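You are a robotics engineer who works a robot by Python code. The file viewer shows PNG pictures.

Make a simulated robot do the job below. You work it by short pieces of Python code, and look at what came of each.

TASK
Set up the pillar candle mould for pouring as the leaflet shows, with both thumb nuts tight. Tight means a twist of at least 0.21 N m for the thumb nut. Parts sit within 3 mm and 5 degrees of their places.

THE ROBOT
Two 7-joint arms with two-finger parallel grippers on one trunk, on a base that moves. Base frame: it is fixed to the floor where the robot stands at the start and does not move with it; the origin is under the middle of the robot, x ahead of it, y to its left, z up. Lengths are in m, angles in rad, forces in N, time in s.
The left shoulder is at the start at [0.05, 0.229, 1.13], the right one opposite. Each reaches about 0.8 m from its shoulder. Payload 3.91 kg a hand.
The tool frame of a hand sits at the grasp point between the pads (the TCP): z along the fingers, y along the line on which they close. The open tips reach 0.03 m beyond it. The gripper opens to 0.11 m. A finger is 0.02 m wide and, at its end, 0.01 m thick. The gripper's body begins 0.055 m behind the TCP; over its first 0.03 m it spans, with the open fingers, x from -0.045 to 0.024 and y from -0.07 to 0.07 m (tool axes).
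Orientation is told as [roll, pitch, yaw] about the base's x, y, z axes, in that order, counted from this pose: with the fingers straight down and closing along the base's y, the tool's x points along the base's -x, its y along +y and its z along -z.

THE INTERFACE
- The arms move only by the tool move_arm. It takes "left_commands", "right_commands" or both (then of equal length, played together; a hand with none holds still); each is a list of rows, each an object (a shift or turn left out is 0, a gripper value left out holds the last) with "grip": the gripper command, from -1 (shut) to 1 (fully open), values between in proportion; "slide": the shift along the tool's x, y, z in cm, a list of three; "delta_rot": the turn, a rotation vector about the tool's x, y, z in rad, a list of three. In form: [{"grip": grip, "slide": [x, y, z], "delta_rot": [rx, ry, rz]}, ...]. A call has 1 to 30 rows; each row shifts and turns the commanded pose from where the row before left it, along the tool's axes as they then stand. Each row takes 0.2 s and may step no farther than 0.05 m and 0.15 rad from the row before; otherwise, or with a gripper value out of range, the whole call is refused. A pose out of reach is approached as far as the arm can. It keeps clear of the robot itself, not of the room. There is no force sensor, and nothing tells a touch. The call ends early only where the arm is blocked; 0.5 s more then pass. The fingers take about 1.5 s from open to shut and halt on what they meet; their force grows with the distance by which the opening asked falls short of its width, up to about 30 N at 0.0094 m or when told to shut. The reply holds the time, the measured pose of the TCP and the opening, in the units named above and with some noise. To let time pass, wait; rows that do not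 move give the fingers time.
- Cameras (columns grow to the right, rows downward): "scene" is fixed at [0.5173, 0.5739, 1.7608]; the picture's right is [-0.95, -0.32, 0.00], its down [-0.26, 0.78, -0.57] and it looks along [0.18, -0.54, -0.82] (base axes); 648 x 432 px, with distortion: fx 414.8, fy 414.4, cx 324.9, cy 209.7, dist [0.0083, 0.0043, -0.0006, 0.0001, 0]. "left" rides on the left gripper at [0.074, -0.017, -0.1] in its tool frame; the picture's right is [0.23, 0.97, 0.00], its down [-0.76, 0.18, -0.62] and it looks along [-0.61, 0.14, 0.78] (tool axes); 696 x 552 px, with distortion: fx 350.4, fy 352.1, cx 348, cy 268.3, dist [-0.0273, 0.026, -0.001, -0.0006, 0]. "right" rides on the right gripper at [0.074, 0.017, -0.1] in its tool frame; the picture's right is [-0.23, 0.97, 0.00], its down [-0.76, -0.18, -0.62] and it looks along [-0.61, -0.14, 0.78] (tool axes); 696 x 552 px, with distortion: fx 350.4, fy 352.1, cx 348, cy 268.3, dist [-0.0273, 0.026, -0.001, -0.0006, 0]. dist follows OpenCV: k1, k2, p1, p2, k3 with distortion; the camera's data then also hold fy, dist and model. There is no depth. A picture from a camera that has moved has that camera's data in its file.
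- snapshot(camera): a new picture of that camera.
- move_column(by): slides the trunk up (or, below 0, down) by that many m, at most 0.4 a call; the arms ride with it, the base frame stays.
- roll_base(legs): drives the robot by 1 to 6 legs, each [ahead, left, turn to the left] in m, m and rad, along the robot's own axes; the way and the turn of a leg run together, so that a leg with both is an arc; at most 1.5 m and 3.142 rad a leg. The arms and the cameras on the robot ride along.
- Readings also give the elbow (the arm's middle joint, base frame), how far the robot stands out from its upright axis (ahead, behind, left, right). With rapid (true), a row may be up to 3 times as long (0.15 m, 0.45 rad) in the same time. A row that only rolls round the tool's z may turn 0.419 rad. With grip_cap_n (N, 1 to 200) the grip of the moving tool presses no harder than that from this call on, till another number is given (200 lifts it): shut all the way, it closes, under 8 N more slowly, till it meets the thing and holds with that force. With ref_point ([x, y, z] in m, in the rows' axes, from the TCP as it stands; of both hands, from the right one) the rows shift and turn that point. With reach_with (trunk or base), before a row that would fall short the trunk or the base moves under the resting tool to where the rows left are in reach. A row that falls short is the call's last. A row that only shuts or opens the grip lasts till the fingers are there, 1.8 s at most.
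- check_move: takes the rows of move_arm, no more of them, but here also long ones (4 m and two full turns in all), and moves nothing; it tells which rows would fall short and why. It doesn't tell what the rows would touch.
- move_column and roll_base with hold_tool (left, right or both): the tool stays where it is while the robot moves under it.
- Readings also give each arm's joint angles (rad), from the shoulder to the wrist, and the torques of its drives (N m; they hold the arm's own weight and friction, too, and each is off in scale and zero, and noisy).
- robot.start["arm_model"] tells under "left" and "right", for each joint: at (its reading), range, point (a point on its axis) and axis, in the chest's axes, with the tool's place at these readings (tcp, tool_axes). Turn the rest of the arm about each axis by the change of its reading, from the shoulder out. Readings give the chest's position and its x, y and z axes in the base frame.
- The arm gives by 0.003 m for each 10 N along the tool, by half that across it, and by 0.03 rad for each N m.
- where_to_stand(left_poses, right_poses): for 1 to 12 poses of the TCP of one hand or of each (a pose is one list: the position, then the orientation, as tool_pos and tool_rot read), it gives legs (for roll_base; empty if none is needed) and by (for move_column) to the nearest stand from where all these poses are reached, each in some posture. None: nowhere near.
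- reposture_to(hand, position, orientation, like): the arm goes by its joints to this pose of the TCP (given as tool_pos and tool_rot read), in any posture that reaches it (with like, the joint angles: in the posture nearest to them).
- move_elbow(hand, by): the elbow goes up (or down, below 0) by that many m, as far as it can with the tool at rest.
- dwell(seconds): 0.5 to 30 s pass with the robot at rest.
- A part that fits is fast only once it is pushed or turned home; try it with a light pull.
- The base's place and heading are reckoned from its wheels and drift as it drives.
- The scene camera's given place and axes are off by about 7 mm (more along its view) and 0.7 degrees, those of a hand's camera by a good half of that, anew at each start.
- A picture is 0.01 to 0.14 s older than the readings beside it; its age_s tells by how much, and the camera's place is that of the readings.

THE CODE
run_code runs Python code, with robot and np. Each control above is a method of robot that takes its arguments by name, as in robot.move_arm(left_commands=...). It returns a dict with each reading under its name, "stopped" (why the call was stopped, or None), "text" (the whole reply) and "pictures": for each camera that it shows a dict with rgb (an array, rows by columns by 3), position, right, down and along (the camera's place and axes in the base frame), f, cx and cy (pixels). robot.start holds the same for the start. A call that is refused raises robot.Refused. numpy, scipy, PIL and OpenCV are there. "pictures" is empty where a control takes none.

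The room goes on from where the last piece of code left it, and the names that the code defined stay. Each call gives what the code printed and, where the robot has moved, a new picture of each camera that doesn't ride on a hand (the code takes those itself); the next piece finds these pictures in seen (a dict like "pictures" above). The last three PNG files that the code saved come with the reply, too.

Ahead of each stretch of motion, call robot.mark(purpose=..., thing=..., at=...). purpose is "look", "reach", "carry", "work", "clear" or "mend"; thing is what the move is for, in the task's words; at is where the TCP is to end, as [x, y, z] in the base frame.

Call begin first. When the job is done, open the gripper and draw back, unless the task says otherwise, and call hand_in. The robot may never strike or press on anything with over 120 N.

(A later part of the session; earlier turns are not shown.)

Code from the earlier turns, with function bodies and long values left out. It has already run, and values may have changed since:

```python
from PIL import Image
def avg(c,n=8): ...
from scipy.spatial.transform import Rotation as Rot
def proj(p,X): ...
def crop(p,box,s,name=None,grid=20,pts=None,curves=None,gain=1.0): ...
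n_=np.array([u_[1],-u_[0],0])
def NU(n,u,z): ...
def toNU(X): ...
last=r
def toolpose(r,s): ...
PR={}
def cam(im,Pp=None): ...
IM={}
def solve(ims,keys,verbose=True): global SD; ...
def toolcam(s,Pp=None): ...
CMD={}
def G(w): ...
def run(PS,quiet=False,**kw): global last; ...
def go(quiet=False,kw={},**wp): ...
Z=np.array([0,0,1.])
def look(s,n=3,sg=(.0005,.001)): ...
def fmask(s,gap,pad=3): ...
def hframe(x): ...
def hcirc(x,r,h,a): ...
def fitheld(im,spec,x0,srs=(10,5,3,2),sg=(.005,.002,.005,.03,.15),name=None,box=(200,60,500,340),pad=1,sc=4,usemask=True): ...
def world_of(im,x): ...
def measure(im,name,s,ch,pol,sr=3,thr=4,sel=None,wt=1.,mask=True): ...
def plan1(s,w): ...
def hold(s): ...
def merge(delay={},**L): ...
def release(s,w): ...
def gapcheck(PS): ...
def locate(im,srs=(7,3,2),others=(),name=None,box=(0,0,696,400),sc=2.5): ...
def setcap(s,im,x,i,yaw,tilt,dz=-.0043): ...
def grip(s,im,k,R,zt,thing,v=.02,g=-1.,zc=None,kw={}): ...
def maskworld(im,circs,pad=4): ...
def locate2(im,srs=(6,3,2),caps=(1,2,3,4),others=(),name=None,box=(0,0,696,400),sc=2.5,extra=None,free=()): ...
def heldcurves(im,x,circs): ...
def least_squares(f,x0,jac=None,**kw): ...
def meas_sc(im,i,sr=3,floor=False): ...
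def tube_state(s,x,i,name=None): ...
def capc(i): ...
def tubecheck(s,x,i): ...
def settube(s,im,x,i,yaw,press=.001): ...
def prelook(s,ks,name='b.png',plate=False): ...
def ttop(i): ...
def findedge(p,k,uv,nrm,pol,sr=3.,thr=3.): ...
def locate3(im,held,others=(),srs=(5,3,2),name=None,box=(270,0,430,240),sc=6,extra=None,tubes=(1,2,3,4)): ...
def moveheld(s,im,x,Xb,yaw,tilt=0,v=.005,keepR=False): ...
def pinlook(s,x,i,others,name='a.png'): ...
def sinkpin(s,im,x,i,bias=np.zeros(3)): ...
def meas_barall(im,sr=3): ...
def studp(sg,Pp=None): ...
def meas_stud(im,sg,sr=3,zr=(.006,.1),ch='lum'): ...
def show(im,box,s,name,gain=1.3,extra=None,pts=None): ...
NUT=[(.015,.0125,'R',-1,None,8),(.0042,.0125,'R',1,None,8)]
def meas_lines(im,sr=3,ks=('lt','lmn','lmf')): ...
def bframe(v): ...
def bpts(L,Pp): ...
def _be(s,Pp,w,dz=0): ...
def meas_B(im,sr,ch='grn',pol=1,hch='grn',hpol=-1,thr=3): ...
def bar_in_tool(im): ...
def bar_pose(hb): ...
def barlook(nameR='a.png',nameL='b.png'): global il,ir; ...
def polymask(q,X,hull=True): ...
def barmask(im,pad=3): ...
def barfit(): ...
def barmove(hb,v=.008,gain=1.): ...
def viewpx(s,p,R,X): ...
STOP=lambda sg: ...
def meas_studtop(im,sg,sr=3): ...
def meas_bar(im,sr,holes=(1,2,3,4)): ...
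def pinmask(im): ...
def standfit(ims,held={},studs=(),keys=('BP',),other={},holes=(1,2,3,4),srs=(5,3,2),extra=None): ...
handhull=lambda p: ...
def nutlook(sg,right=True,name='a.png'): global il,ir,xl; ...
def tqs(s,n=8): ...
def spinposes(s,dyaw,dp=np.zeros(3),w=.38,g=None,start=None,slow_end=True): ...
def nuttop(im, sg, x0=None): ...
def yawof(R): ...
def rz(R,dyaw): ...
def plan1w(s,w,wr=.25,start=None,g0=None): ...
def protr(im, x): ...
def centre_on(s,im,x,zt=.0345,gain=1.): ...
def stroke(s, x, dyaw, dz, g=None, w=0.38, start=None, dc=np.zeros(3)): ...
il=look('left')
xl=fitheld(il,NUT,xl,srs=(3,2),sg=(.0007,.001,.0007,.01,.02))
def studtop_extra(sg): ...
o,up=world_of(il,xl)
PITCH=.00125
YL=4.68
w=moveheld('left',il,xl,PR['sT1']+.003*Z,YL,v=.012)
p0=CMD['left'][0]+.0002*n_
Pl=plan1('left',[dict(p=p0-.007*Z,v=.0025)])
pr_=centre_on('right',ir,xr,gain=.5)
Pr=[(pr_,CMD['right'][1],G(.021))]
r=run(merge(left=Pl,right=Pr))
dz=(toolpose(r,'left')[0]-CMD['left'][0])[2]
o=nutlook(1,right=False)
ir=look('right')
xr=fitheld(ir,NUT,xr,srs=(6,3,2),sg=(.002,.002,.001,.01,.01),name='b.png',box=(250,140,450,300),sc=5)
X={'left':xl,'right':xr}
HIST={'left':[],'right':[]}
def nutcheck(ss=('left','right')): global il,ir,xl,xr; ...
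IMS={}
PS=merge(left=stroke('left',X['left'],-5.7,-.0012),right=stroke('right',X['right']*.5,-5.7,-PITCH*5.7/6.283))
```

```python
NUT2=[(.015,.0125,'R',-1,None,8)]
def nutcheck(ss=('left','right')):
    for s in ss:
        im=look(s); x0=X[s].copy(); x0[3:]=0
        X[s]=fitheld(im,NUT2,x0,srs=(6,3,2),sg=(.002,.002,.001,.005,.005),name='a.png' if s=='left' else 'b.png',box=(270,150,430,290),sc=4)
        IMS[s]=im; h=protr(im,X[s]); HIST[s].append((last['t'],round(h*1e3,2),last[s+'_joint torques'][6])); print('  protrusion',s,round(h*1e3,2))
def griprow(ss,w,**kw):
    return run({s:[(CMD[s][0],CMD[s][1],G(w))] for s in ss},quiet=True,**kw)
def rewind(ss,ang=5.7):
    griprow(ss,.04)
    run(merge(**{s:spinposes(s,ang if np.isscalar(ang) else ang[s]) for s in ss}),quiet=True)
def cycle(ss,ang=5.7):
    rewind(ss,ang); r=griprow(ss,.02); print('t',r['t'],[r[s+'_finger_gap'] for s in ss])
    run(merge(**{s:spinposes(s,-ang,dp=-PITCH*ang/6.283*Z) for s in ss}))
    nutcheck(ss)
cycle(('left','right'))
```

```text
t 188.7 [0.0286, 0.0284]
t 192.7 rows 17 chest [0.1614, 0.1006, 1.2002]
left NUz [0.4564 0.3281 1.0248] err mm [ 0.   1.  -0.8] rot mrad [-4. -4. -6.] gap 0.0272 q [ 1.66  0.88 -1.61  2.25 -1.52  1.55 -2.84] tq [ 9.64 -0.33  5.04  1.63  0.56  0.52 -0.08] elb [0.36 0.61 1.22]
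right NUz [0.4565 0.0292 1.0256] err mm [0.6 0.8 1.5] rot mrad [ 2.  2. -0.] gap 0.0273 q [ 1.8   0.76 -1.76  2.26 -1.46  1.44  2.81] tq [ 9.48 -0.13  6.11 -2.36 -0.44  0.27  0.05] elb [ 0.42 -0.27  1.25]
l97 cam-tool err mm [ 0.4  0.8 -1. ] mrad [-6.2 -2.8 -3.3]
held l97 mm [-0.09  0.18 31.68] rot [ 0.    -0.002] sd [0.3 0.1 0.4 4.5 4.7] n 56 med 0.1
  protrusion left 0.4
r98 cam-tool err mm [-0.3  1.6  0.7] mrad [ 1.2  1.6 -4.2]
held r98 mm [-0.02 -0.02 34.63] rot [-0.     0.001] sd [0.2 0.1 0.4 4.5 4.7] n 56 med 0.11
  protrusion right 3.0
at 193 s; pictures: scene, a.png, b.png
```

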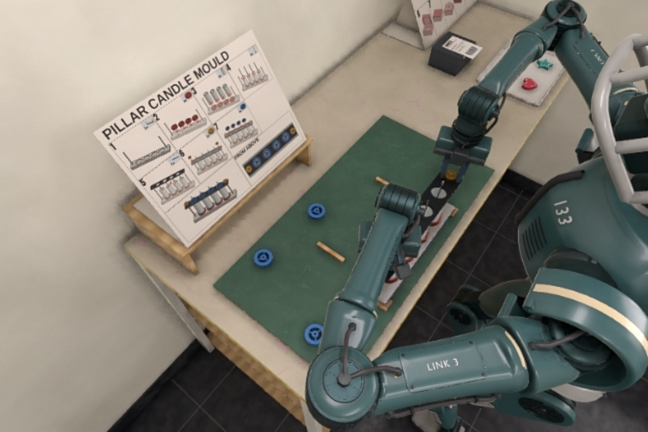

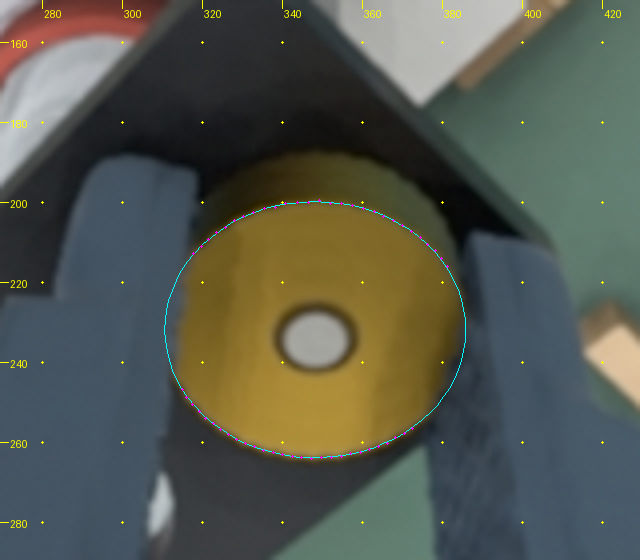

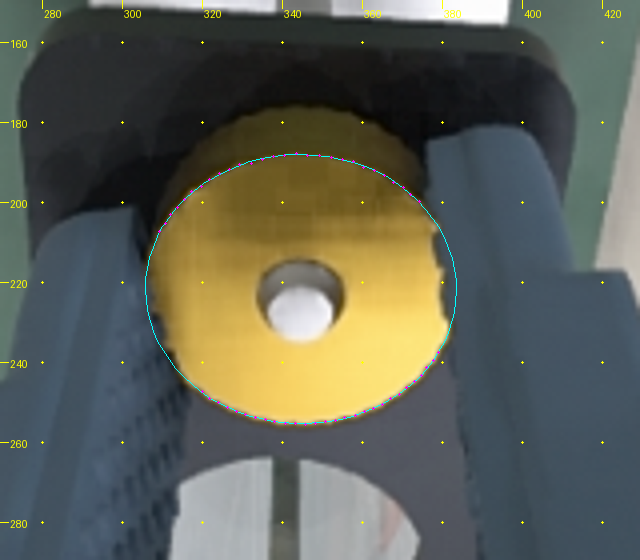

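```python
def rewind(ss,ang=5.7,zt=.0345):
    griprow(ss,.04)
    run(merge(**{s:spinposes(s,ang if np.isscalar(ang) else ang[s],dp=Z*(zt-X[s][2]) if abs(zt-X[s][2])>.0008 else np.zeros(3)) for s in ss}),quiet=True)
cycle(('left',)); cycle(('left',))
```

```text
t 197.9 [0.0285]
t 201.8 rows 17 chest [0.1623, 0.0999, 1.1995]
left NUz [0.4569 0.3279 1.0251] err mm [ 0.5  0.8 -2.2] rot mrad [-5.  3. -4.] gap 0.0268 q [ 1.67  0.88 -1.61  2.25 -1.51  1.56 -2.84] tq [10.12  0.35  5.65  0.68  0.13 -0.26  0.  ] elb [0.36 0.61 1.22]
l99 cam-tool err mm [-0.3 -0.1 -0.5] mrad [-2.   0.1 -3.9]
held l99 mm [-0.01  0.01 33.9 ] rot [0.001 0.003] sd [0.3 0.1 0.4 4.6 4.7] n 54 med 0.1
  protrusion left 1.5
t 206.9 [0.0285]
t 210.9 rows 17 chest [0.1613, 0.0993, 1.1976]
left NUz [0.4561 0.327  1.0252] err mm [-0.3 -0.1 -1. ] rot mrad [-0. -1. -4.] gap 0.027 q [ 1.68  0.88 -1.63  2.25 -1.5   1.55 -2.84] tq [ 9.57 -0.56  4.8   0.26  0.12 -0.02 -0.05] elb [0.37 0.61 1.22]
l100 cam-tool err mm [-1.6  0.2 -0.8] mrad [-3.  -2.  -3.3]
held l100 mm [-0.04  0.1  34.11] rot [0. 0.] sd [0.3 0.1 0.4 4.5 4.7] n 56 med 0.1
  protrusion left 2.8
at 211 s; pictures: scene, a.png
```

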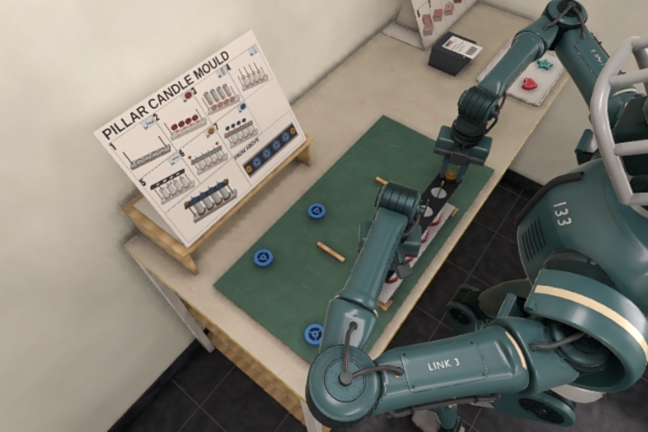

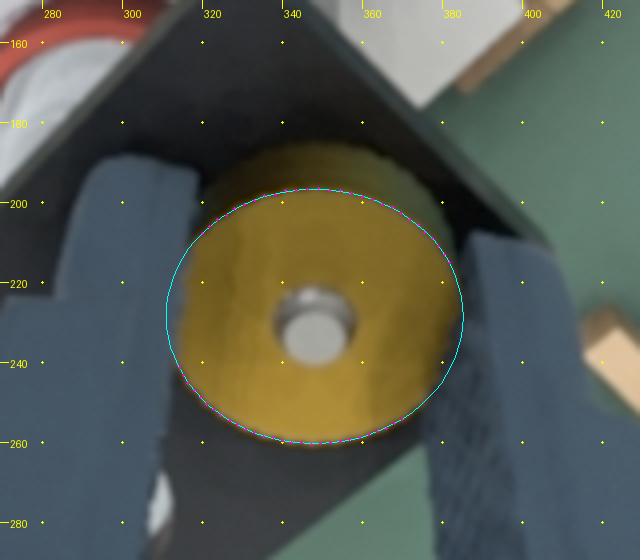

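```python
B=('left','right')
rewind(B); r=griprow(B,0,grip_cap_n=12); print('t',r['t'],[r[s+'_finger_gap'] for s in B],[r[s+'_joint torques'][6] for s in B])
def turn(ang,w=.38,quiet=True):
    r=run(merge(**{s:spinposes(s,-a,dp=-PITCH*a/6.283*Z,w=w) for s,a in ang.items()}),quiet=quiet)
    for s in ang:
        P_,R_=toolpose(r,s); er=Rot.from_matrix(R_@CMD[s][1].T).as_rotvec()
        print('t',r['t'],s,'q7',r[s+'_joint angles'][6],'tq',r[s+'_joint torques'][4:],'lag',round(er[2]*1e3,1),'gap',r[s+'_finger_gap'],'dz',round((P_-CMD[s][0])[2]*1e3,1))
    return r
r=turn({s:5.7 for s in B}); nutcheck()
```

```text
t 216.3 [0.0292, 0.0289] [0.0, -0.01]
t 220.4 left q7 -2.834 tq [0.17, -0.04, 0.0] lag -3.0 gap 0.0292 dz -2.6
t 220.4 right q7 2.815 tq [-0.11, 0.43, 0.12] lag 1.5 gap 0.0289 dz -0.4
l101 cam-tool err mm [-1.1 -0.2 -1.9] mrad [-1.  -3.4 -1.9]
held l101 mm [-0.8   0.14 32.86] rot [ 0.001 -0.001] sd [0.3 0.1 0.4 4.4 4.6] n 66 med 0.11
  protrusion left 3.5
r102 cam-tool err mm [-0.6  0.3  0. ] mrad [ 0.1 -3.3  1.8]
held r102 mm [ 0.31 -0.04 34.14] rot [-0.001 -0.   ] sd [0.2 0.1 0.3 4.5 4.6] n 64 med 0.13
  protrusion right 3.7
at 220 s; pictures: scene, a.png, b.png
```

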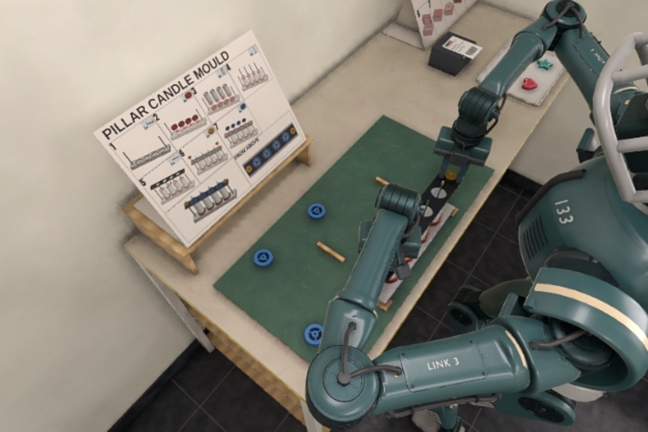

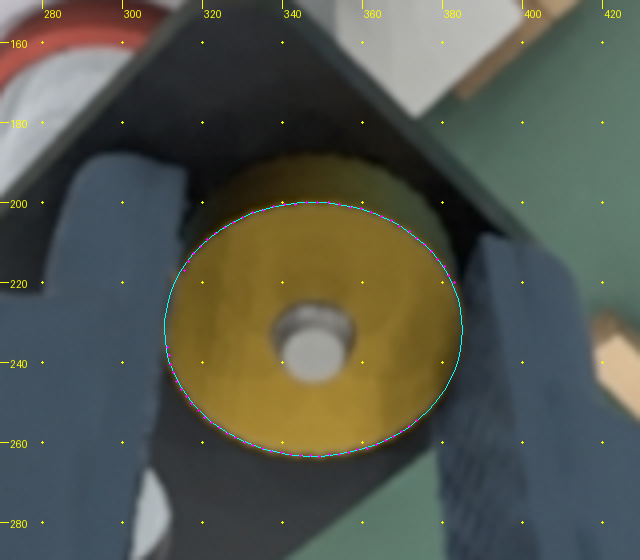

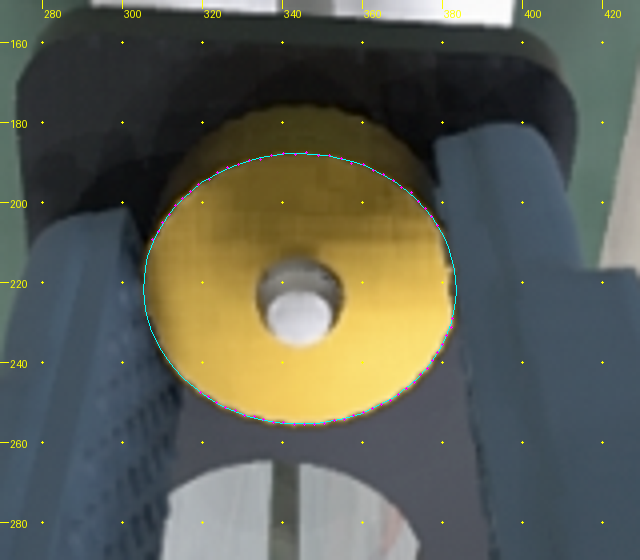

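```python
def protr2(im,x,name=None):
    # joint fit: nut's top rim and the stud's top disc on one axis (tool frame)
    q=toolcam(im['cam']); M=fmask(im['cam'],im['gap'],1); a=np.linspace(0,2*np.pi,120,endpoint=False)
    h=protr(im,x); y=np.r_[x[:3],h,.003]
    for sr in(2,1.5):
        ob=[]
        for k in(0,1):
            xx=np.r_[y[:3],0,0]; r,hh=((.015,.0125),(y[4],.0125+y[3]))[k]
            uv=proj(q,hcirc(xx,r,hh,a)); nr=proj(q,hcirc(xx,r+1e-4,hh,a))-uv; t=proj(q,hcirc(xx,r,hh,a+1e-3))-uv; t/=np.linalg.norm(t,axis=1)[:,None]; n2=np.c_[t[:,1],-t[:,0]]; n2*=np.sign((nr*n2).sum(1))[:,None]
            m,ok,st=findedge(im['p'],'R' if k==0 else 'blu',uv,n2,-1,sr,6) if k==0 else edgeB(im,uv,n2,sr)
            if k==0: ok&=M[uv[:,1].astype(int),uv[:,0].astype(int)]==0
            ob.append((a[ok],m[ok],n2[ok]))
        def f(y):
            xx=np.r_[y[:3],0,0]
            return np.concatenate([((proj(q,hcirc(xx,*(((.015,.0125),(y[4],.0125+y[3]))[k]),o[0]))-o[1])*o[2]).sum(1) for k,o in enumerate(ob)])
        y=least_squares(f,y,x_scale=1e-3,loss='soft_l1',f_scale=.2).x
    return y,np.median(abs(f(y))),[len(o[0]) for o in ob]
from scipy.ndimage import map_coordinates,gaussian_filter
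def edgeB(im,uv,n,sr):
    L=gaussian_filter(im['p']['f32'][...,2],.5); s=np.arange(-sr-.5,sr+.51,.1)
    P=uv[:,None]+n[:,None]*s[None,:,None]; v=map_coordinates(L,[P[...,1],P[...,0]],order=3); g=-np.gradient(v,.1,axis=1)
    j=g[:,5:-5].argmax(1)+5; st=g[np.arange(len(j)),j]; return uv+n*s[j][:,None],(st>6)&(j>5)&(j<len(s)-6),st
for s,ids in (('left',['l93','l95','l97','l99','l100','l101']),('right',['r86','r88','r90','r94','r96','r98','r102'])):
    for i in ids:
        x=fitheld(IM[i],NUT2,np.r_[0,0,.034,0,0],srs=(6,3,2),sg=(.002,.002,.002,.005,.005))
        y,md,n=protr2(IM[i],x); print('   ',i,(y*1e3).round(2),md.round(2),n)
I=Image.new('RGB',(1600,800))
for j,i in enumerate(['l100','l101','r98','r102']):
    I.paste(crop(IM[i]['p'],(295,170,395,270),4,None,grid=0,gain=1.3),(400*j,0))
    g=IM[i]['p']['f32'][170:270,295:395,0]; hp=g-gaussian_filter(g,4); I.paste(Image.fromarray(np.clip(128+hp*20,0,255).astype(np.uint8)).resize((400,400),Image.BICUBIC).convert('RGB'),(400*j,400))
I.save('c.png')
```

```text
held l93 mm [-0.11  0.1  33.23] rot [ 0.001 -0.   ] sd [0.3 0.1 0.4 4.5 4.8] n 54 med 0.08
    l93 [-0.12  0.11 33.23 -1.59  3.06] 0.09 [80, 120]
held l95 mm [-0.22  0.16 33.2 ] rot [0. 0.] sd [0.3 0.1 0.4 4.5 4.7] n 58 med 0.08
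    l95 [-0.2   0.17 33.16 -0.56  3.15] 0.03 [76, 120]
held l97 mm [ 0.02  0.16 31.52] rot [ 0. -0.] sd [0.3 0.1 0.4 4.5 4.8] n 56 med 0.09
    l97 [ 0.09  0.18 31.42  0.47  3.12] 0.09 [74, 120]
held l99 mm [-0.28  0.06 34.3 ] rot [0. 0.] sd [0.3 0.1 0.4 4.5 4.8] n 54 med 0.09
    l99 [-0.27  0.11 34.29  1.41  3.03] 0.11 [71, 120]
held l100 mm [-0.06  0.1  34.14] rot [0. 0.] sd [0.3 0.1 0.4 4.5 4.8] n 56 med 0.11
    l100 [-0.07  0.11 34.14  2.74  3.03] 0.09 [75, 120]
held l101 mm [-0.69  0.11 32.69] rot [0.001 0.   ] sd [0.3 0.1 0.4 4.4 4.7] n 65 med 0.09
    l101 [-0.69  0.14 32.69  3.34  3.03] 0.09 [87, 120]
held r86 mm [-0.89 -0.54 35.  ] rot [-0.     0.002] sd [0.2 0.1 0.3 4.4 4.3] n 90 med 0.13
    r86 [-0.97 -0.56 35.1  -0.36  3.05] 0.1 [120, 120]
held r88 mm [ 0.6  -0.06 34.53] rot [0. 0.] sd [0.2 0.1 0.4 4.5 4.7] n 63 med 0.11
    r88 [ 0.61 -0.07 34.51 -0.31  3.03] 0.1 [84, 120]
held r90 mm [-0.67 -0.05 34.17] rot [-0.001  0.   ] sd [0.3 0.1 0.4 4.5 4.8] n 56 med 0.13
    r90 [-0.7  -0.05 34.22  0.74  3.04] 0.1 [76, 120]
held r94 mm [ 0.04 -0.06 35.29] rot [-0.001  0.001] sd [0.2 0.1 0.4 4.5 4.7] n 61 med 0.16
    r94 [ 0.01 -0.09 35.32  0.78  3.05] 0.09 [81, 120]
held r96 mm [-0.21 -0.04 35.31] rot [-0.001  0.001] sd [0.3 0.1 0.4 4.5 4.8] n 57 med 0.1
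    r96 [-0.26 -0.07 35.39  1.77  2.99] 0.11 [75, 120]
held r98 mm [-0.05 -0.02 34.67] rot [-0.  0.] sd [0.3 0.1 0.4 4.5 4.8] n 56 med 0.11
    r98 [-0.08 -0.05 34.73  2.97  3.  ] 0.1 [75, 120]
held r102 mm [ 0.36 -0.03 34.07] rot [-0.001  0.   ] sd [0.2 0.1 0.3 4.5 4.7] n 64 med 0.13
    r102 [ 0.35 -0.05 34.07  3.7   3.  ] 0.11 [84, 120]
at 220 s; pictures: c.png
```

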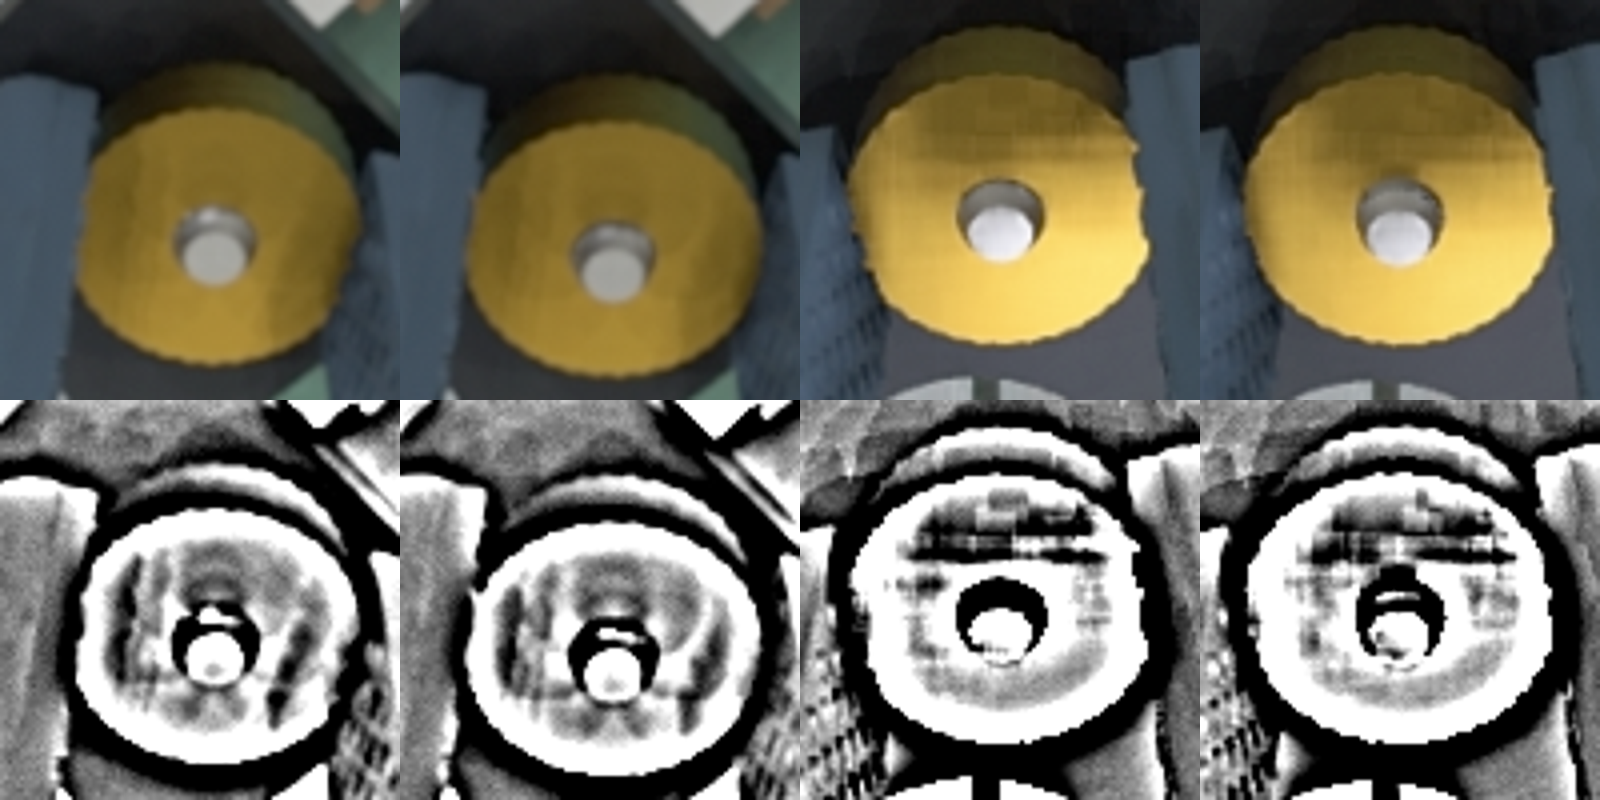

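```python
def nutheight(im,x):
    standfit([im],held={im['cam']:(x,[(.015,0),(.015,.0125)])},keys=(),srs=(4,2))
    o,up=world_of(im,x); h=(o+.0125*up)[2]-PR['BP'][2]; print('   ',im['id'],'nut top over bar top mm',round(h*1e3,2),'xy',(toNU(o-PR['sT1' if im['cam']=='left' else 'sT-1'])*1e3).round(1)); return h
for s,ids in (('left',['l93','l95','l97','l99','l100','l101']),('right',['r86','r88','r90','r94','r96','r98','r102'])):
    for i in ids:
        import io,contextlib
        with contextlib.redirect_stdout(io.StringIO()) as f:
            x=fitheld(IM[i],NUT2,np.r_[0,0,.034,0,0],srs=(6,3,2),sg=(.002,.002,.002,.005,.005)); nutheight(IM[i],x)
        print(f.getvalue().splitlines()[-1])
show(IMS['left'],(150,20,550,320),4,'a.png'); show(IMS['right'],(150,20,550,320),4,'b.png')
```

```text
l93 nut top over bar top mm 19.65 xy [  0.2  -0.1 -11.3]
    l95 nut top over bar top mm 17.73 xy [  0.4  -0.5 -13.2]
    l97 nut top over bar top mm 16.66 xy [  0.5  -0.4 -14.3]
    l99 nut top over bar top mm 15.96 xy [  0.2  -0.2 -15. ]
    l100 nut top over bar top mm 14.86 xy [  0.2  -0.1 -16.1]
    l101 nut top over bar top mm 14.12 xy [  0.3  -0.2 -16.8]
    r86 nut top over bar top mm 17.9 xy [  0.1  -0.1 -12.6]
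    r88 nut top over bar top mm 17.64 xy [  0.    0.1 -12.9]
    r90 nut top over bar top mm 17.06 xy [ -0.   -0.1 -13.5]
    r94 nut top over bar top mm 16.74 xy [  0.1   0.  -13.8]
    r96 nut top over bar top mm 15.6 xy [ -0.1   0.1 -14.9]
    r98 nut top over bar top mm 14.67 xy [ -0.1   0.1 -15.9]
    r102 nut top over bar top mm 14.29 xy [ -0.   -0.  -16.3]
at 220 s; pictures: a.png, b.png
```

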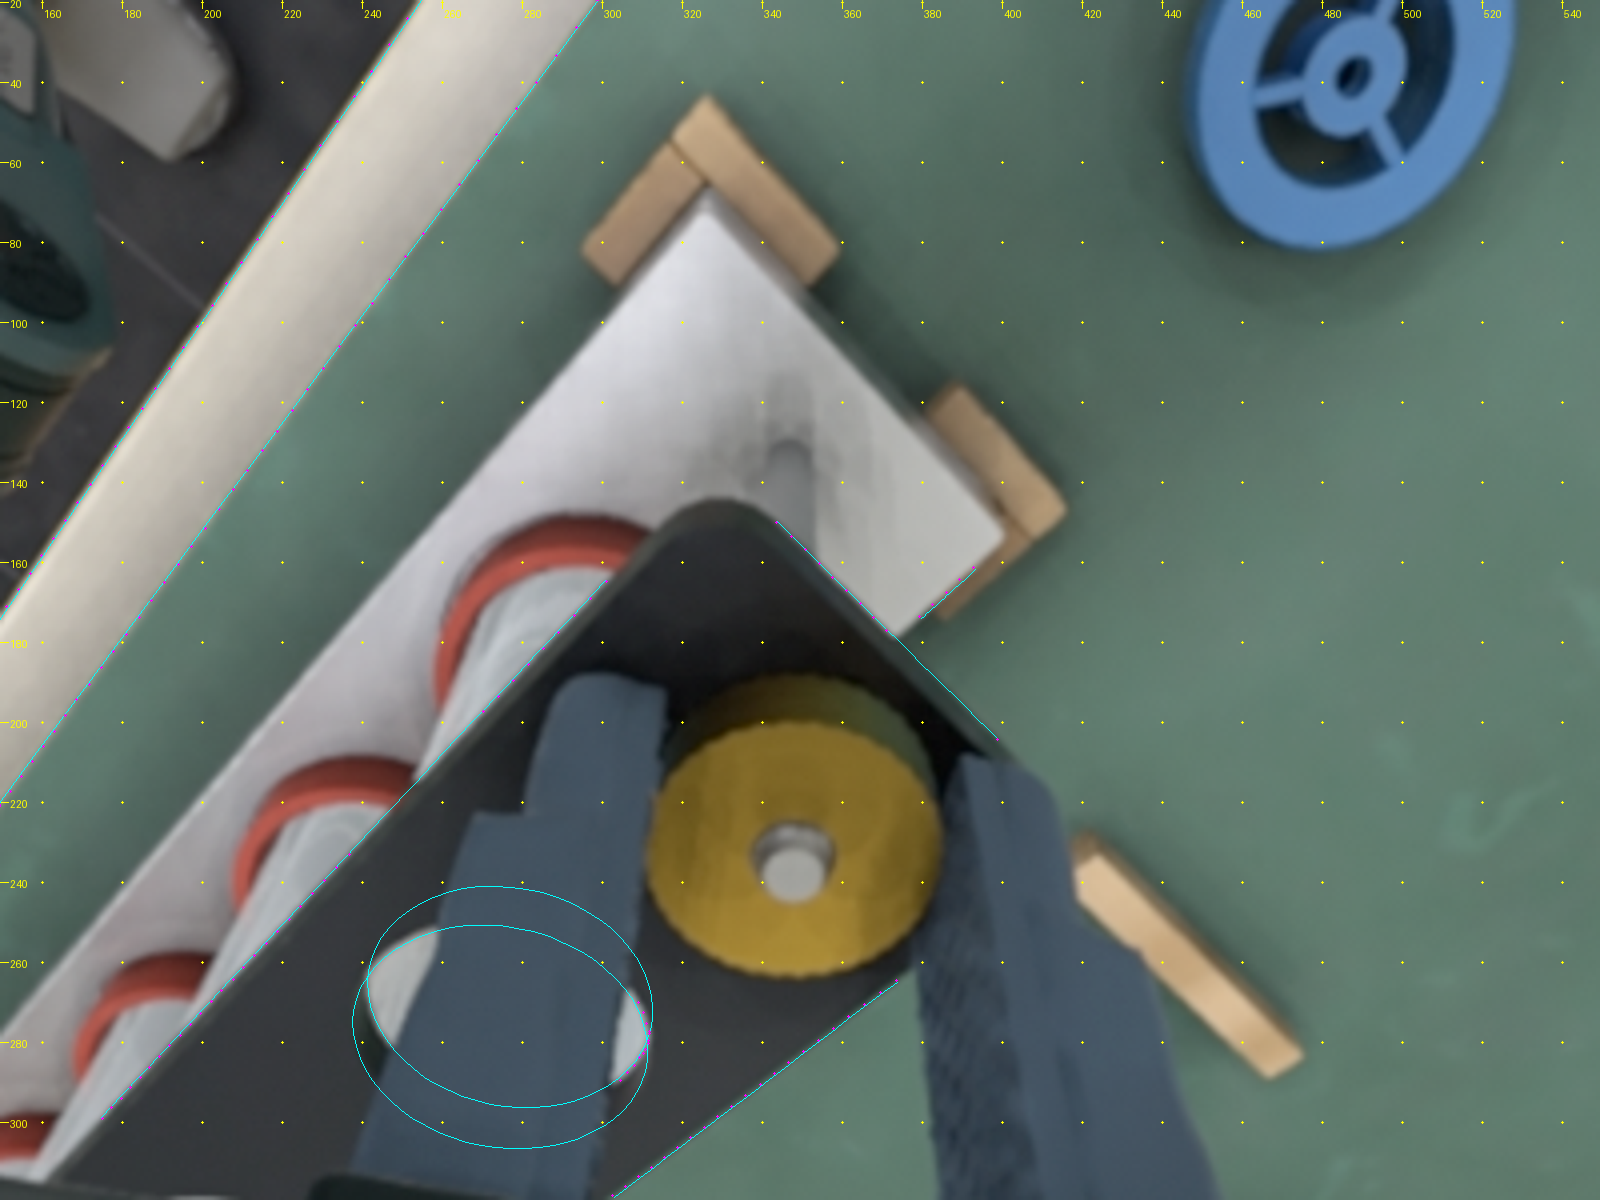

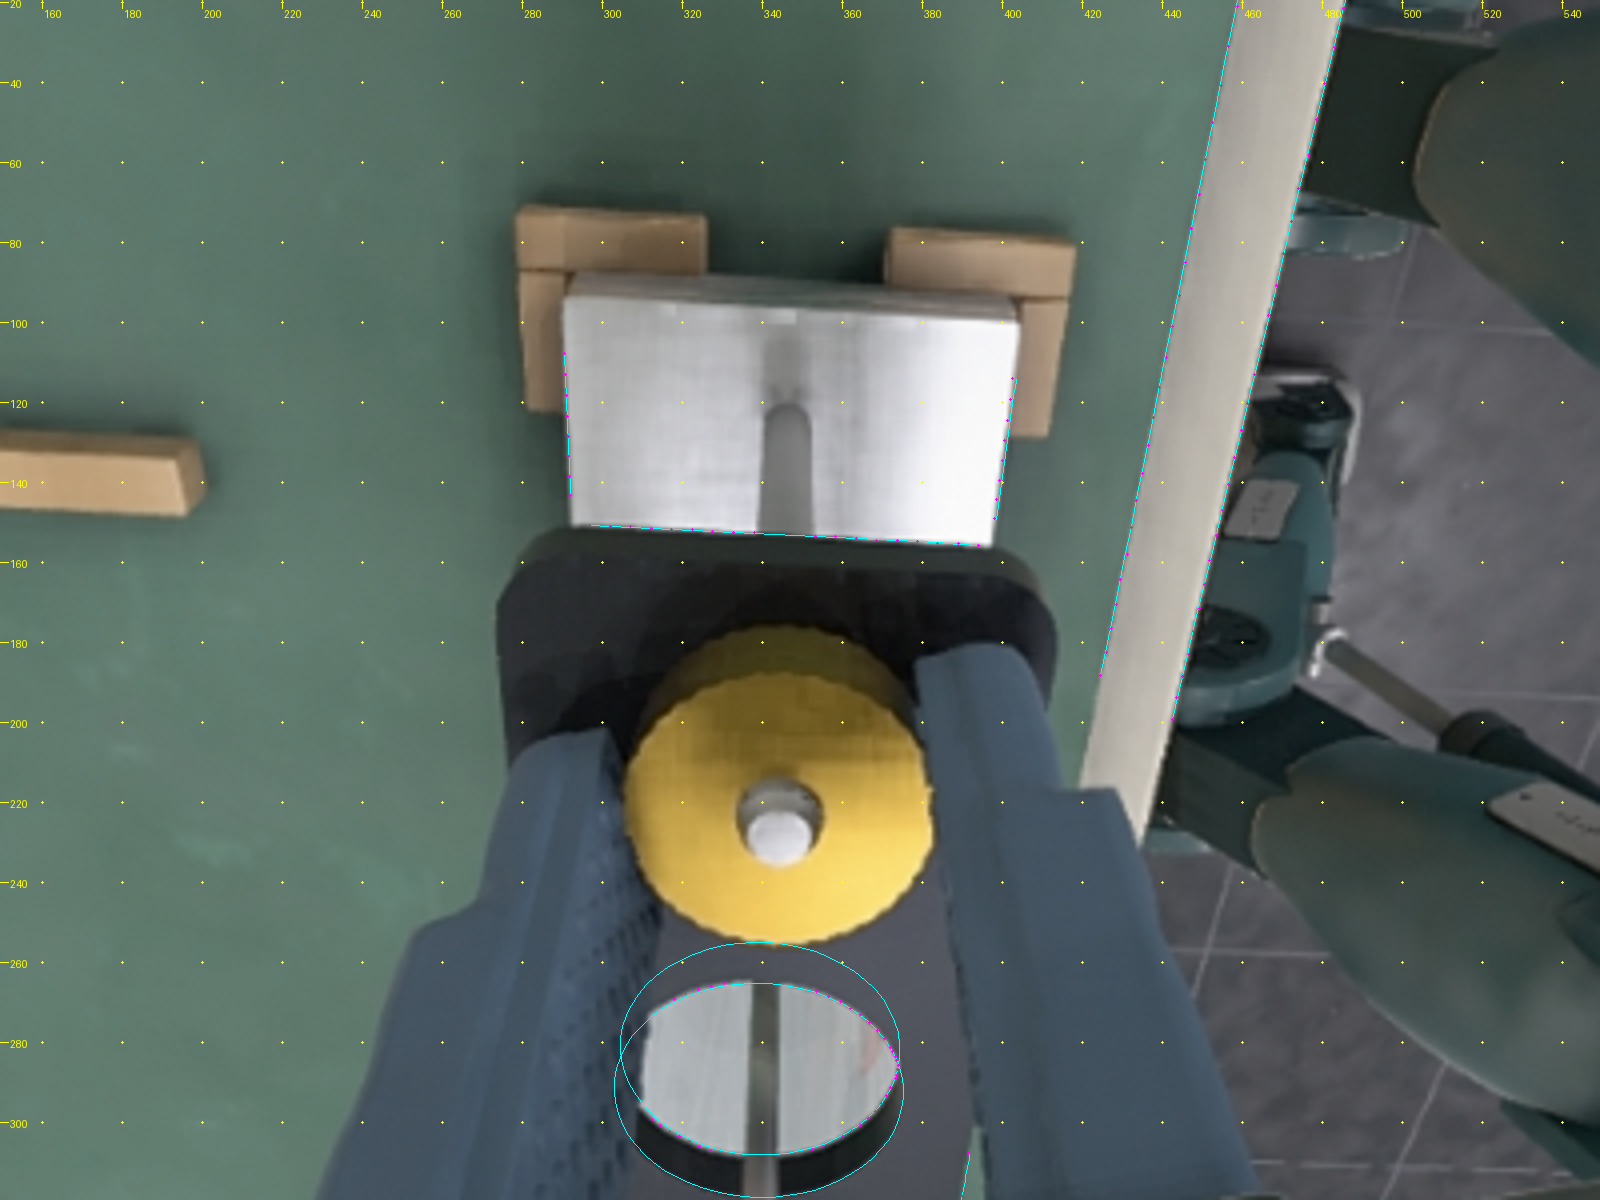

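```python
def knurl(im,x,Ns=range(16,61),verbose=True):
    q=toolcam(im['cam']); M=fmask(im['cam'],im['gap'],1); a=np.linspace(0,2*np.pi,720,endpoint=False); xx=np.r_[x[:3],0,0]
    f=im['p']['f32']; L=gaussian_filter(f[...,0]-.6*f[...,2],.4); rs=np.arange(.0142,.0157,.0001)
    V=np.array([map_coordinates(L,proj(q,hcirc(xx,r,.0125,a))[:,::-1].T,order=3) for r in rs])
    ins=map_coordinates(L,proj(q,hcirc(xx,.0138,.0125,a))[:,::-1].T,order=1); out=map_coordinates(L,proj(q,hcirc(xx,.016,.0125,a))[:,::-1].T,order=1)
    uv=proj(q,hcirc(xx,.016,.0125,a)); ok=(M[uv[:,1].astype(int),uv[:,0].astype(int)]==0)&(ins-out>25)
    from scipy.ndimage import gaussian_filter1d as g1
    s=V.mean(0)/np.maximum(g1(ins-out,10,mode='wrap'),10); s=(s-g1(s,10,mode='wrap'))*g1(ok*1.,4,mode='wrap')*ok
    F={N:(s*np.exp(-1j*N*a)).sum()/max(ok.sum(),1) for N in Ns}; top=sorted(F,key=lambda N:-abs(F[N]))[:4]
    if verbose: print(im['id'],ok.sum(),[(N,round(abs(F[N]),4),round(np.angle(F[N]),2)) for N in top])
    return F
for i in ['l97','l99','l100','l101','r86','r94','r96','r98','r102']:
    with contextlib.redirect_stdout(io.StringIO()): x=fitheld(IM[i],NUT2,np.r_[0,0,.034,0,0],srs=(6,3,2),sg=(.002,.002,.002,.005,.005))
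    knurl(IM[i],x)
```

```text
l97 411 [(36, np.float64(0.0167), np.float64(-1.87)), (34, np.float64(0.0102), np.float64(-1.62)), (38, np.float64(0.0085), np.float64(-2.07)), (20, np.float64(0.0054), np.float64(-1.75))]
l99 404 [(36, np.float64(0.0167), np.float64(1.24)), (38, np.float64(0.0101), np.float64(1.02)), (34, np.float64(0.0098), np.float64(1.43)), (42, np.float64(0.0025), np.float64(-2.27))]
l100 409 [(36, np.float64(0.0169), np.float64(-1.75)), (38, np.float64(0.0101), np.float64(-1.88)), (34, np.float64(0.0096), np.float64(-1.54)), (31, np.float64(0.0027), np.float64(2.12))]
l101 471 [(36, np.float64(0.0154), np.float64(2.49)), (34, np.float64(0.0079), np.float64(2.76)), (38, np.float64(0.0076), np.float64(2.27)), (35, np.float64(0.0029), np.float64(-1.81))]
r86 720 [(36, np.float64(0.0221), np.float64(-2.33)), (22, np.float64(0.0023), np.float64(-2.82)), (24, np.float64(0.0023), np.float64(2.11)), (20, np.float64(0.0022), np.float64(-1.03))]
r94 441 [(36, np.float64(0.0248), np.float64(-0.81)), (38, np.float64(0.0136), np.float64(-0.59)), (34, np.float64(0.0131), np.float64(-1.09)), (18, np.float64(0.0042), np.float64(2.17))]
r96 422 [(36, np.float64(0.0212), np.float64(-2.16)), (34, np.float64(0.0125), np.float64(-2.33)), (38, np.float64(0.0124), np.float64(-2.01)), (21, np.float64(0.0087), np.float64(1.83))]
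r98 417 [(36, np.float64(0.0213), np.float64(1.06)), (34, np.float64(0.0133), np.float64(0.97)), (38, np.float64(0.0112), np.float64(1.28)), (25, np.float64(0.0087), np.float64(-0.18))]
r102 458 [(36, np.float64(0.0222), np.float64(-2.59)), (38, np.float64(0.0118), np.float64(-2.39)), (34, np.float64(0.0089), np.float64(-2.87)), (32, np.float64(0.0051), np.float64(0.53))]
at 220 s; pictures: none, as the robot has not moved
```

```python
PH={}
def phase(s):
    with contextlib.redirect_stdout(io.StringIO()):
        im=look(s); x0=X[s].copy(); x0[3:]=0; X[s]=fitheld(im,NUT2,x0,srs=(6,3,2),sg=(.002,.002,.001,.005,.005),name='a.png' if s=='left' else 'b.png',box=(270,150,430,290),sc=4); IMS[s]=im
        y,md,n=protr2(im,X[s])
    ph=np.angle(knurl(im,X[s],[36],False)[36]); d=(ph-PH.get(s,ph)+np.pi)%(2*np.pi)-np.pi; PH[s]=ph
    print('  ',s,im['id'],'x',(X[s][:3]*1e3).round(1),'protr',round(y[3]*1e3,2),'phase',round(ph,2),'slip rad (mod .1745)',round((-d/36)%.17453,3))
PH={'left':2.49,'right':-2.59}
r=turn({s:.08 for s in B},w=.04)
for s in B: phase(s)
```

```text
t 221.5 left q7 -2.913 tq [0.08, -0.07, -0.08] lag -0.0 gap 0.0291 dz -2.6
t 221.5 right q7 2.892 tq [0.01, 0.03, 0.15] lag 7.5 gap 0.0291 dz -0.7
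   left l103 x [-0.8  0.1 32.7] protr 3.38 phase -0.16 slip rad (mod .1745) 0.074
   right r104 x [ 0.1 -0.  33.8] protr 3.7 phase 1.08 slip rad (mod .1745) 0.072
at 221 s; pictures: scene, a.png, b.png
```

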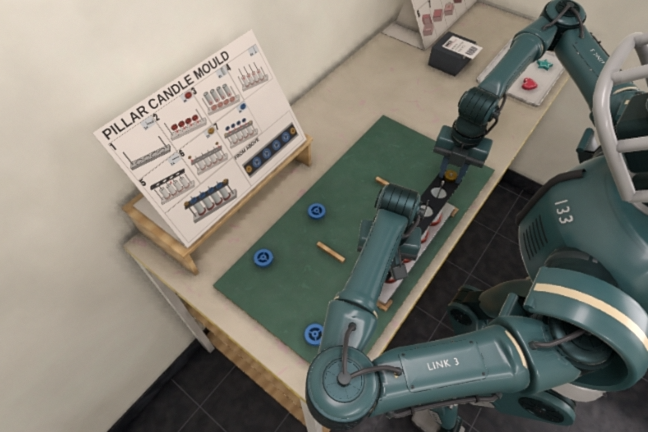

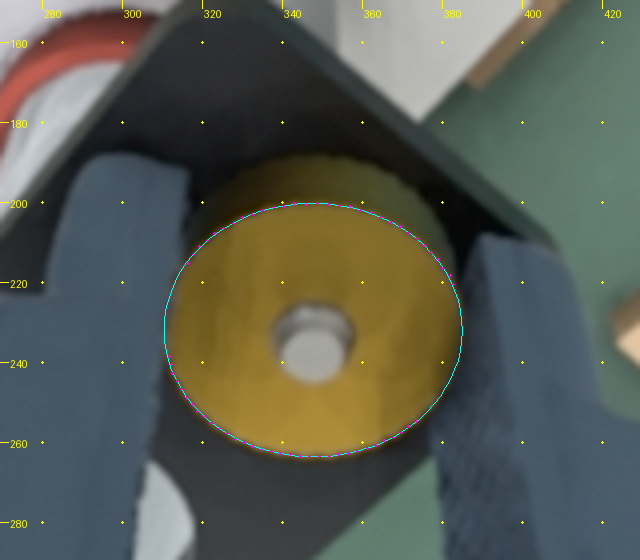

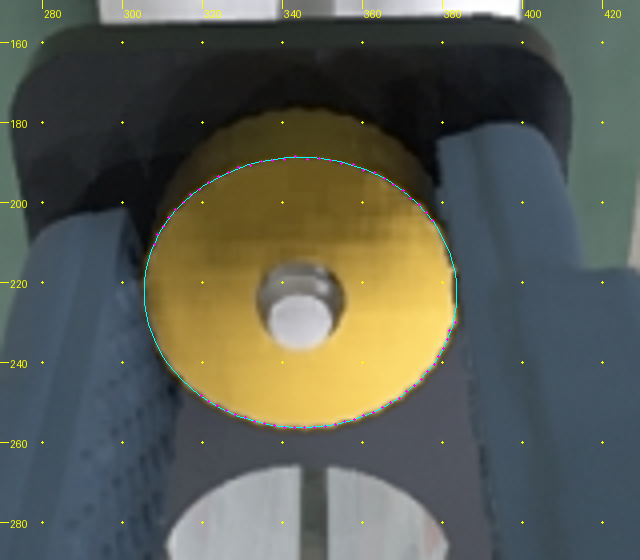

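```python
rewind(B,1.6,zt=.034)
r=griprow(B,0,grip_cap_n=200); print('t',r['t'],[r[s+'_finger_gap'] for s in B],[r[s+'_joint torques'][6] for s in B])
for s in B: phase(s)
def turn(ang,w=.38,quiet=True,dz=0):
    r=run(merge(**{s:spinposes(s,-a,dp=-dz*Z,w=w) for s,a in ang.items()}),quiet=quiet)
    for s in ang:
        P_,R_=toolpose(r,s); er=Rot.from_matrix(R_@CMD[s][1].T).as_rotvec()
        print('t',r['t'],s,'q7',r[s+'_joint angles'][6],'tq',r[s+'_joint torques'][4:],'lag',round(er[2]*1e3,1),'gap',r[s+'_finger_gap'],'dz',round((P_-CMD[s][0])[2]*1e3,1))
    return r
r=turn({s:.15 for s in B},w=.06)
for s in B: phase(s)
```

```text
t 224.2 [0.0287, 0.0287] [-0.08, -0.05]
   left l105 x [-0.3  0.1 34.3] protr 3.57 phase 0.91 slip rad (mod .1745) 0.145
   right r106 x [-0.7 -0.1 33.7] protr 3.77 phase 1.87 slip rad (mod .1745) 0.153
t 225.3 left q7 -1.463 tq [0.06, -0.16, 0.02] lag -1.0 gap 0.028 dz -2.7
t 225.3 right q7 1.438 tq [0.03, -0.29, 0.31] lag 7.5 gap 0.0287 dz -0.4
   left l107 x [-0.6  0.1 34.6] protr 3.54 phase 1.71 slip rad (mod .1745) 0.152
   right r108 x [-0.7 -0.1 33.7] protr -2.66 phase 1.8 slip rad (mod .1745) 0.002
at 225 s; pictures: scene, a.png, b.png
```

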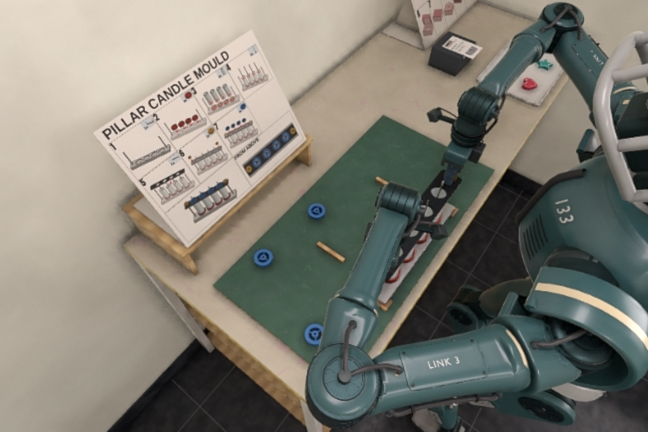

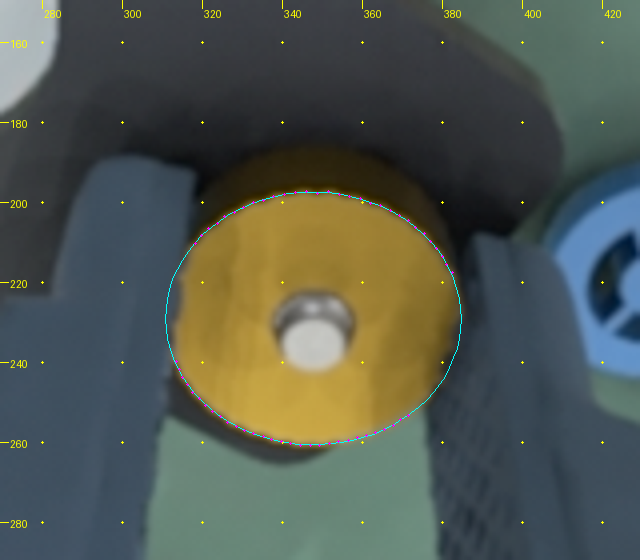

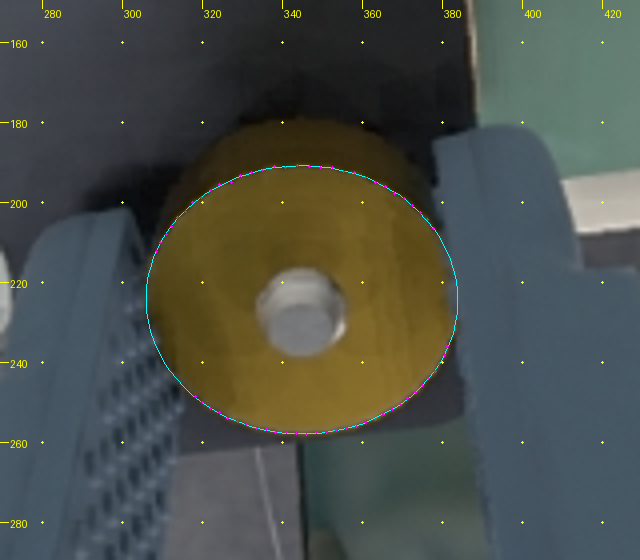

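```python
def tq(n=1):
    for i in range(n):
        r=robot.dwell(seconds=.5)
        print(r['t'],[(r[s+'_joint torques'][6],round(Rot.from_matrix(toolpose(r,s)[1]@CMD[s][1].T).as_rotvec()[2]*1e3,1),r[s+'_finger_gap']) for s in B])
tq(3)
phase('left')
r=turn({'left':.06},w=.06); print('right',r['right_joint torques'][6])
phase('left')
```

```text
225.8 [(0.1, np.float64(-4.0), 0.0279), (0.23, np.float64(3.5), 0.0287)]
226.3 [(0.11, np.float64(-4.0), 0.0279), (0.14, np.float64(1.5), 0.0287)]
226.8 [(0.11, np.float64(-4.0), 0.0279), (0.13, np.float64(0.5), 0.0287)]
   left l109 x [-0.6  0.1 34.6] protr 3.51 phase 1.54 slip rad (mod .1745) 0.005
t 227.4 left q7 -1.52 tq [0.08, -0.04, -0.14] lag 1.0 gap 0.0274 dz -2.7
right 0.19
   left l110 x [-0.6  0.1 34.6] protr 3.51 phase -0.47 slip rad (mod .1745) 0.056
at 227 s; pictures: scene, a.png
```

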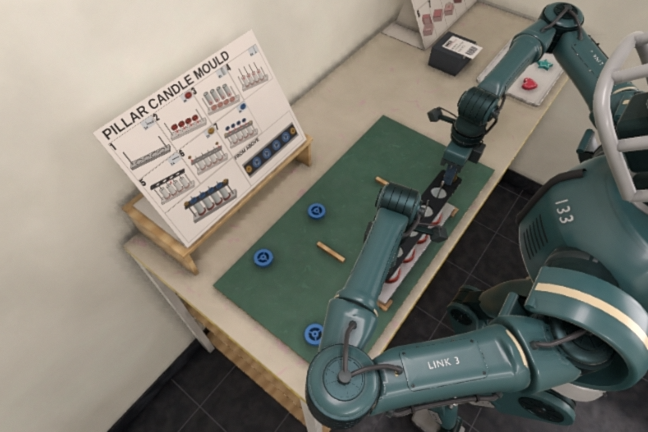

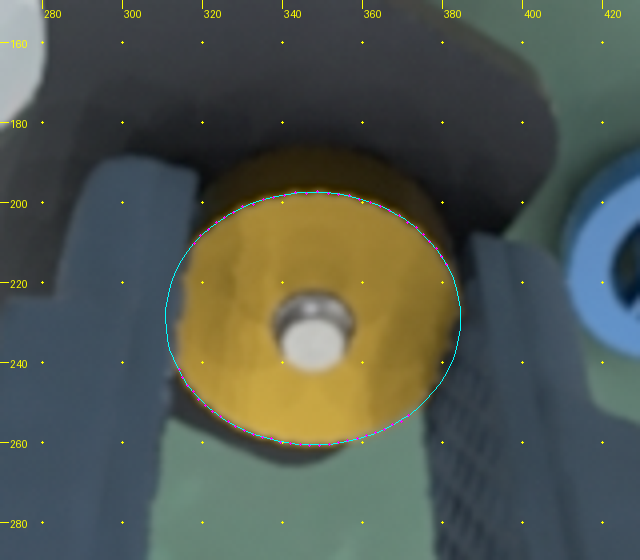

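```python
r=turn({'left':.14},w=.07); print('right',r['right_joint torques'][6])
phase('left')
```

```text
t 228.4 left q7 -1.648 tq [0.46, -0.28, -0.54] lag 12.0 gap 0.0273 dz -2.7
right 0.13
   left l111 x [-0.7  0.1 34.7] protr 3.56 phase -2.57 slip rad (mod .1745) 0.058
at 228 s; pictures: scene, a.png
```

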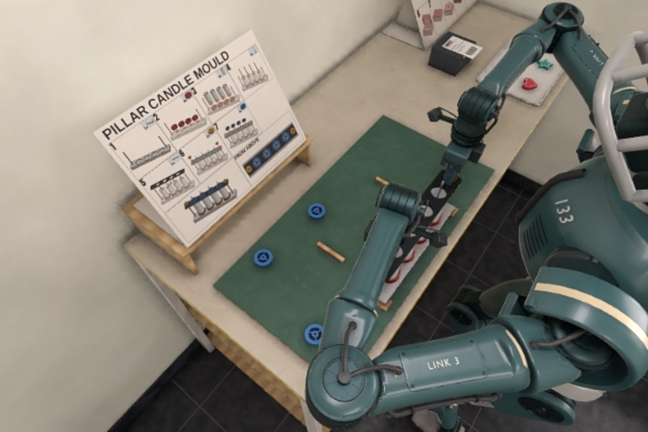

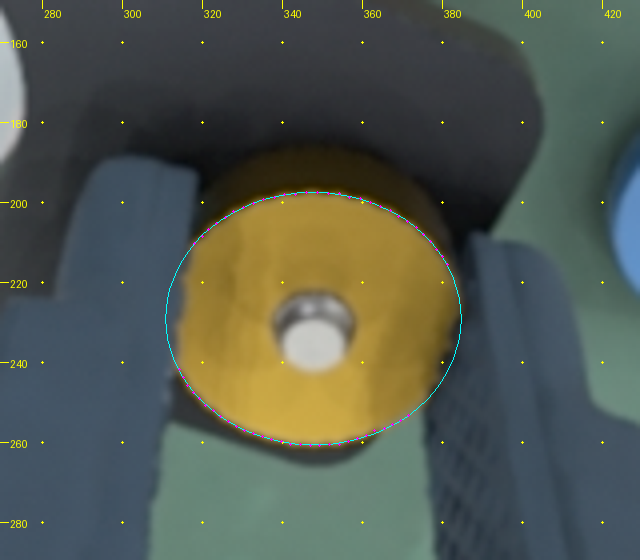

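```python
phase('right')
r=turn({'right':.035},w=.04); print('left',r['left_joint torques'][6])
phase('right')
```

```text
right r112 x [-0.7 -0.1 33.7] protr -2.42 phase 1.8 slip rad (mod .1745) 0.175
t 229.1 right q7 1.477 tq [0.17, -0.7, 0.29] lag 4.5 gap 0.0291 dz -0.4
left -0.46
   right r113 x [-0.8 -0.1 33.7] protr -1.68 phase 0.99 slip rad (mod .1745) 0.022
at 229 s; pictures: scene, b.png
```

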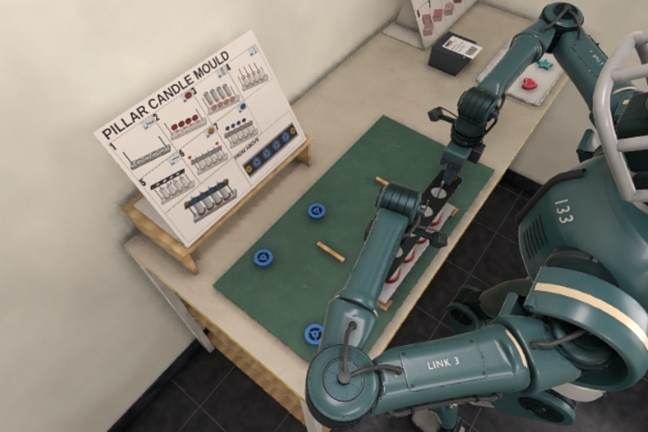

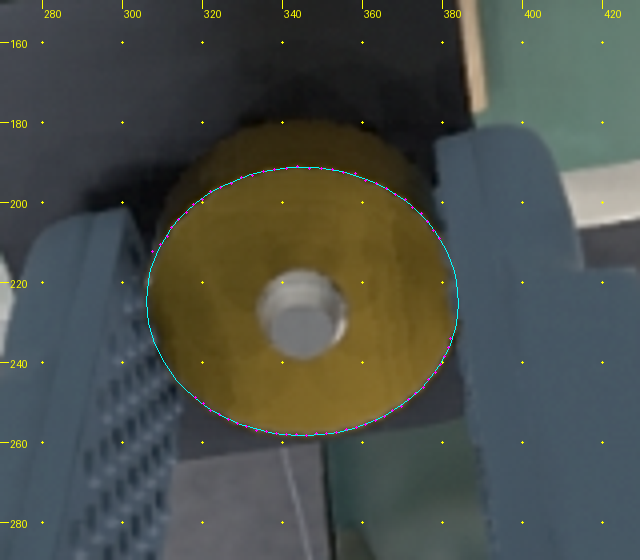

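```python
L0=NU(.85,.2,.98)
rows=[]
for i,im in IM.items():
    try: q=cam(im)
    except Exception: continue
    c=(L0-q['position'])@q['_R']
    if c[2]>0 and im['cam']!='scene':
        uv=proj(q,L0[None])[0]
        if 0<uv[0]<696 and 0<uv[1]<340: rows.append((round(np.linalg.norm(c),2),i,uv.round(0).tolist()))
print(sorted(rows)[:10])
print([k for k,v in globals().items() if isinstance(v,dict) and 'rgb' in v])
p=avg('scene',8)
crop(p,(130,90,320,250),8,'c.png',grid=0)
crop(IM['l85']['p'],(90,10,245,165),8,'b.png',gain=1.2)
```

```text
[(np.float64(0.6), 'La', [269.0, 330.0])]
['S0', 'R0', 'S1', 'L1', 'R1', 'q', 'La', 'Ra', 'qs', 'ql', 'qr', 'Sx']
at 229 s; pictures: c.png, b.png
```

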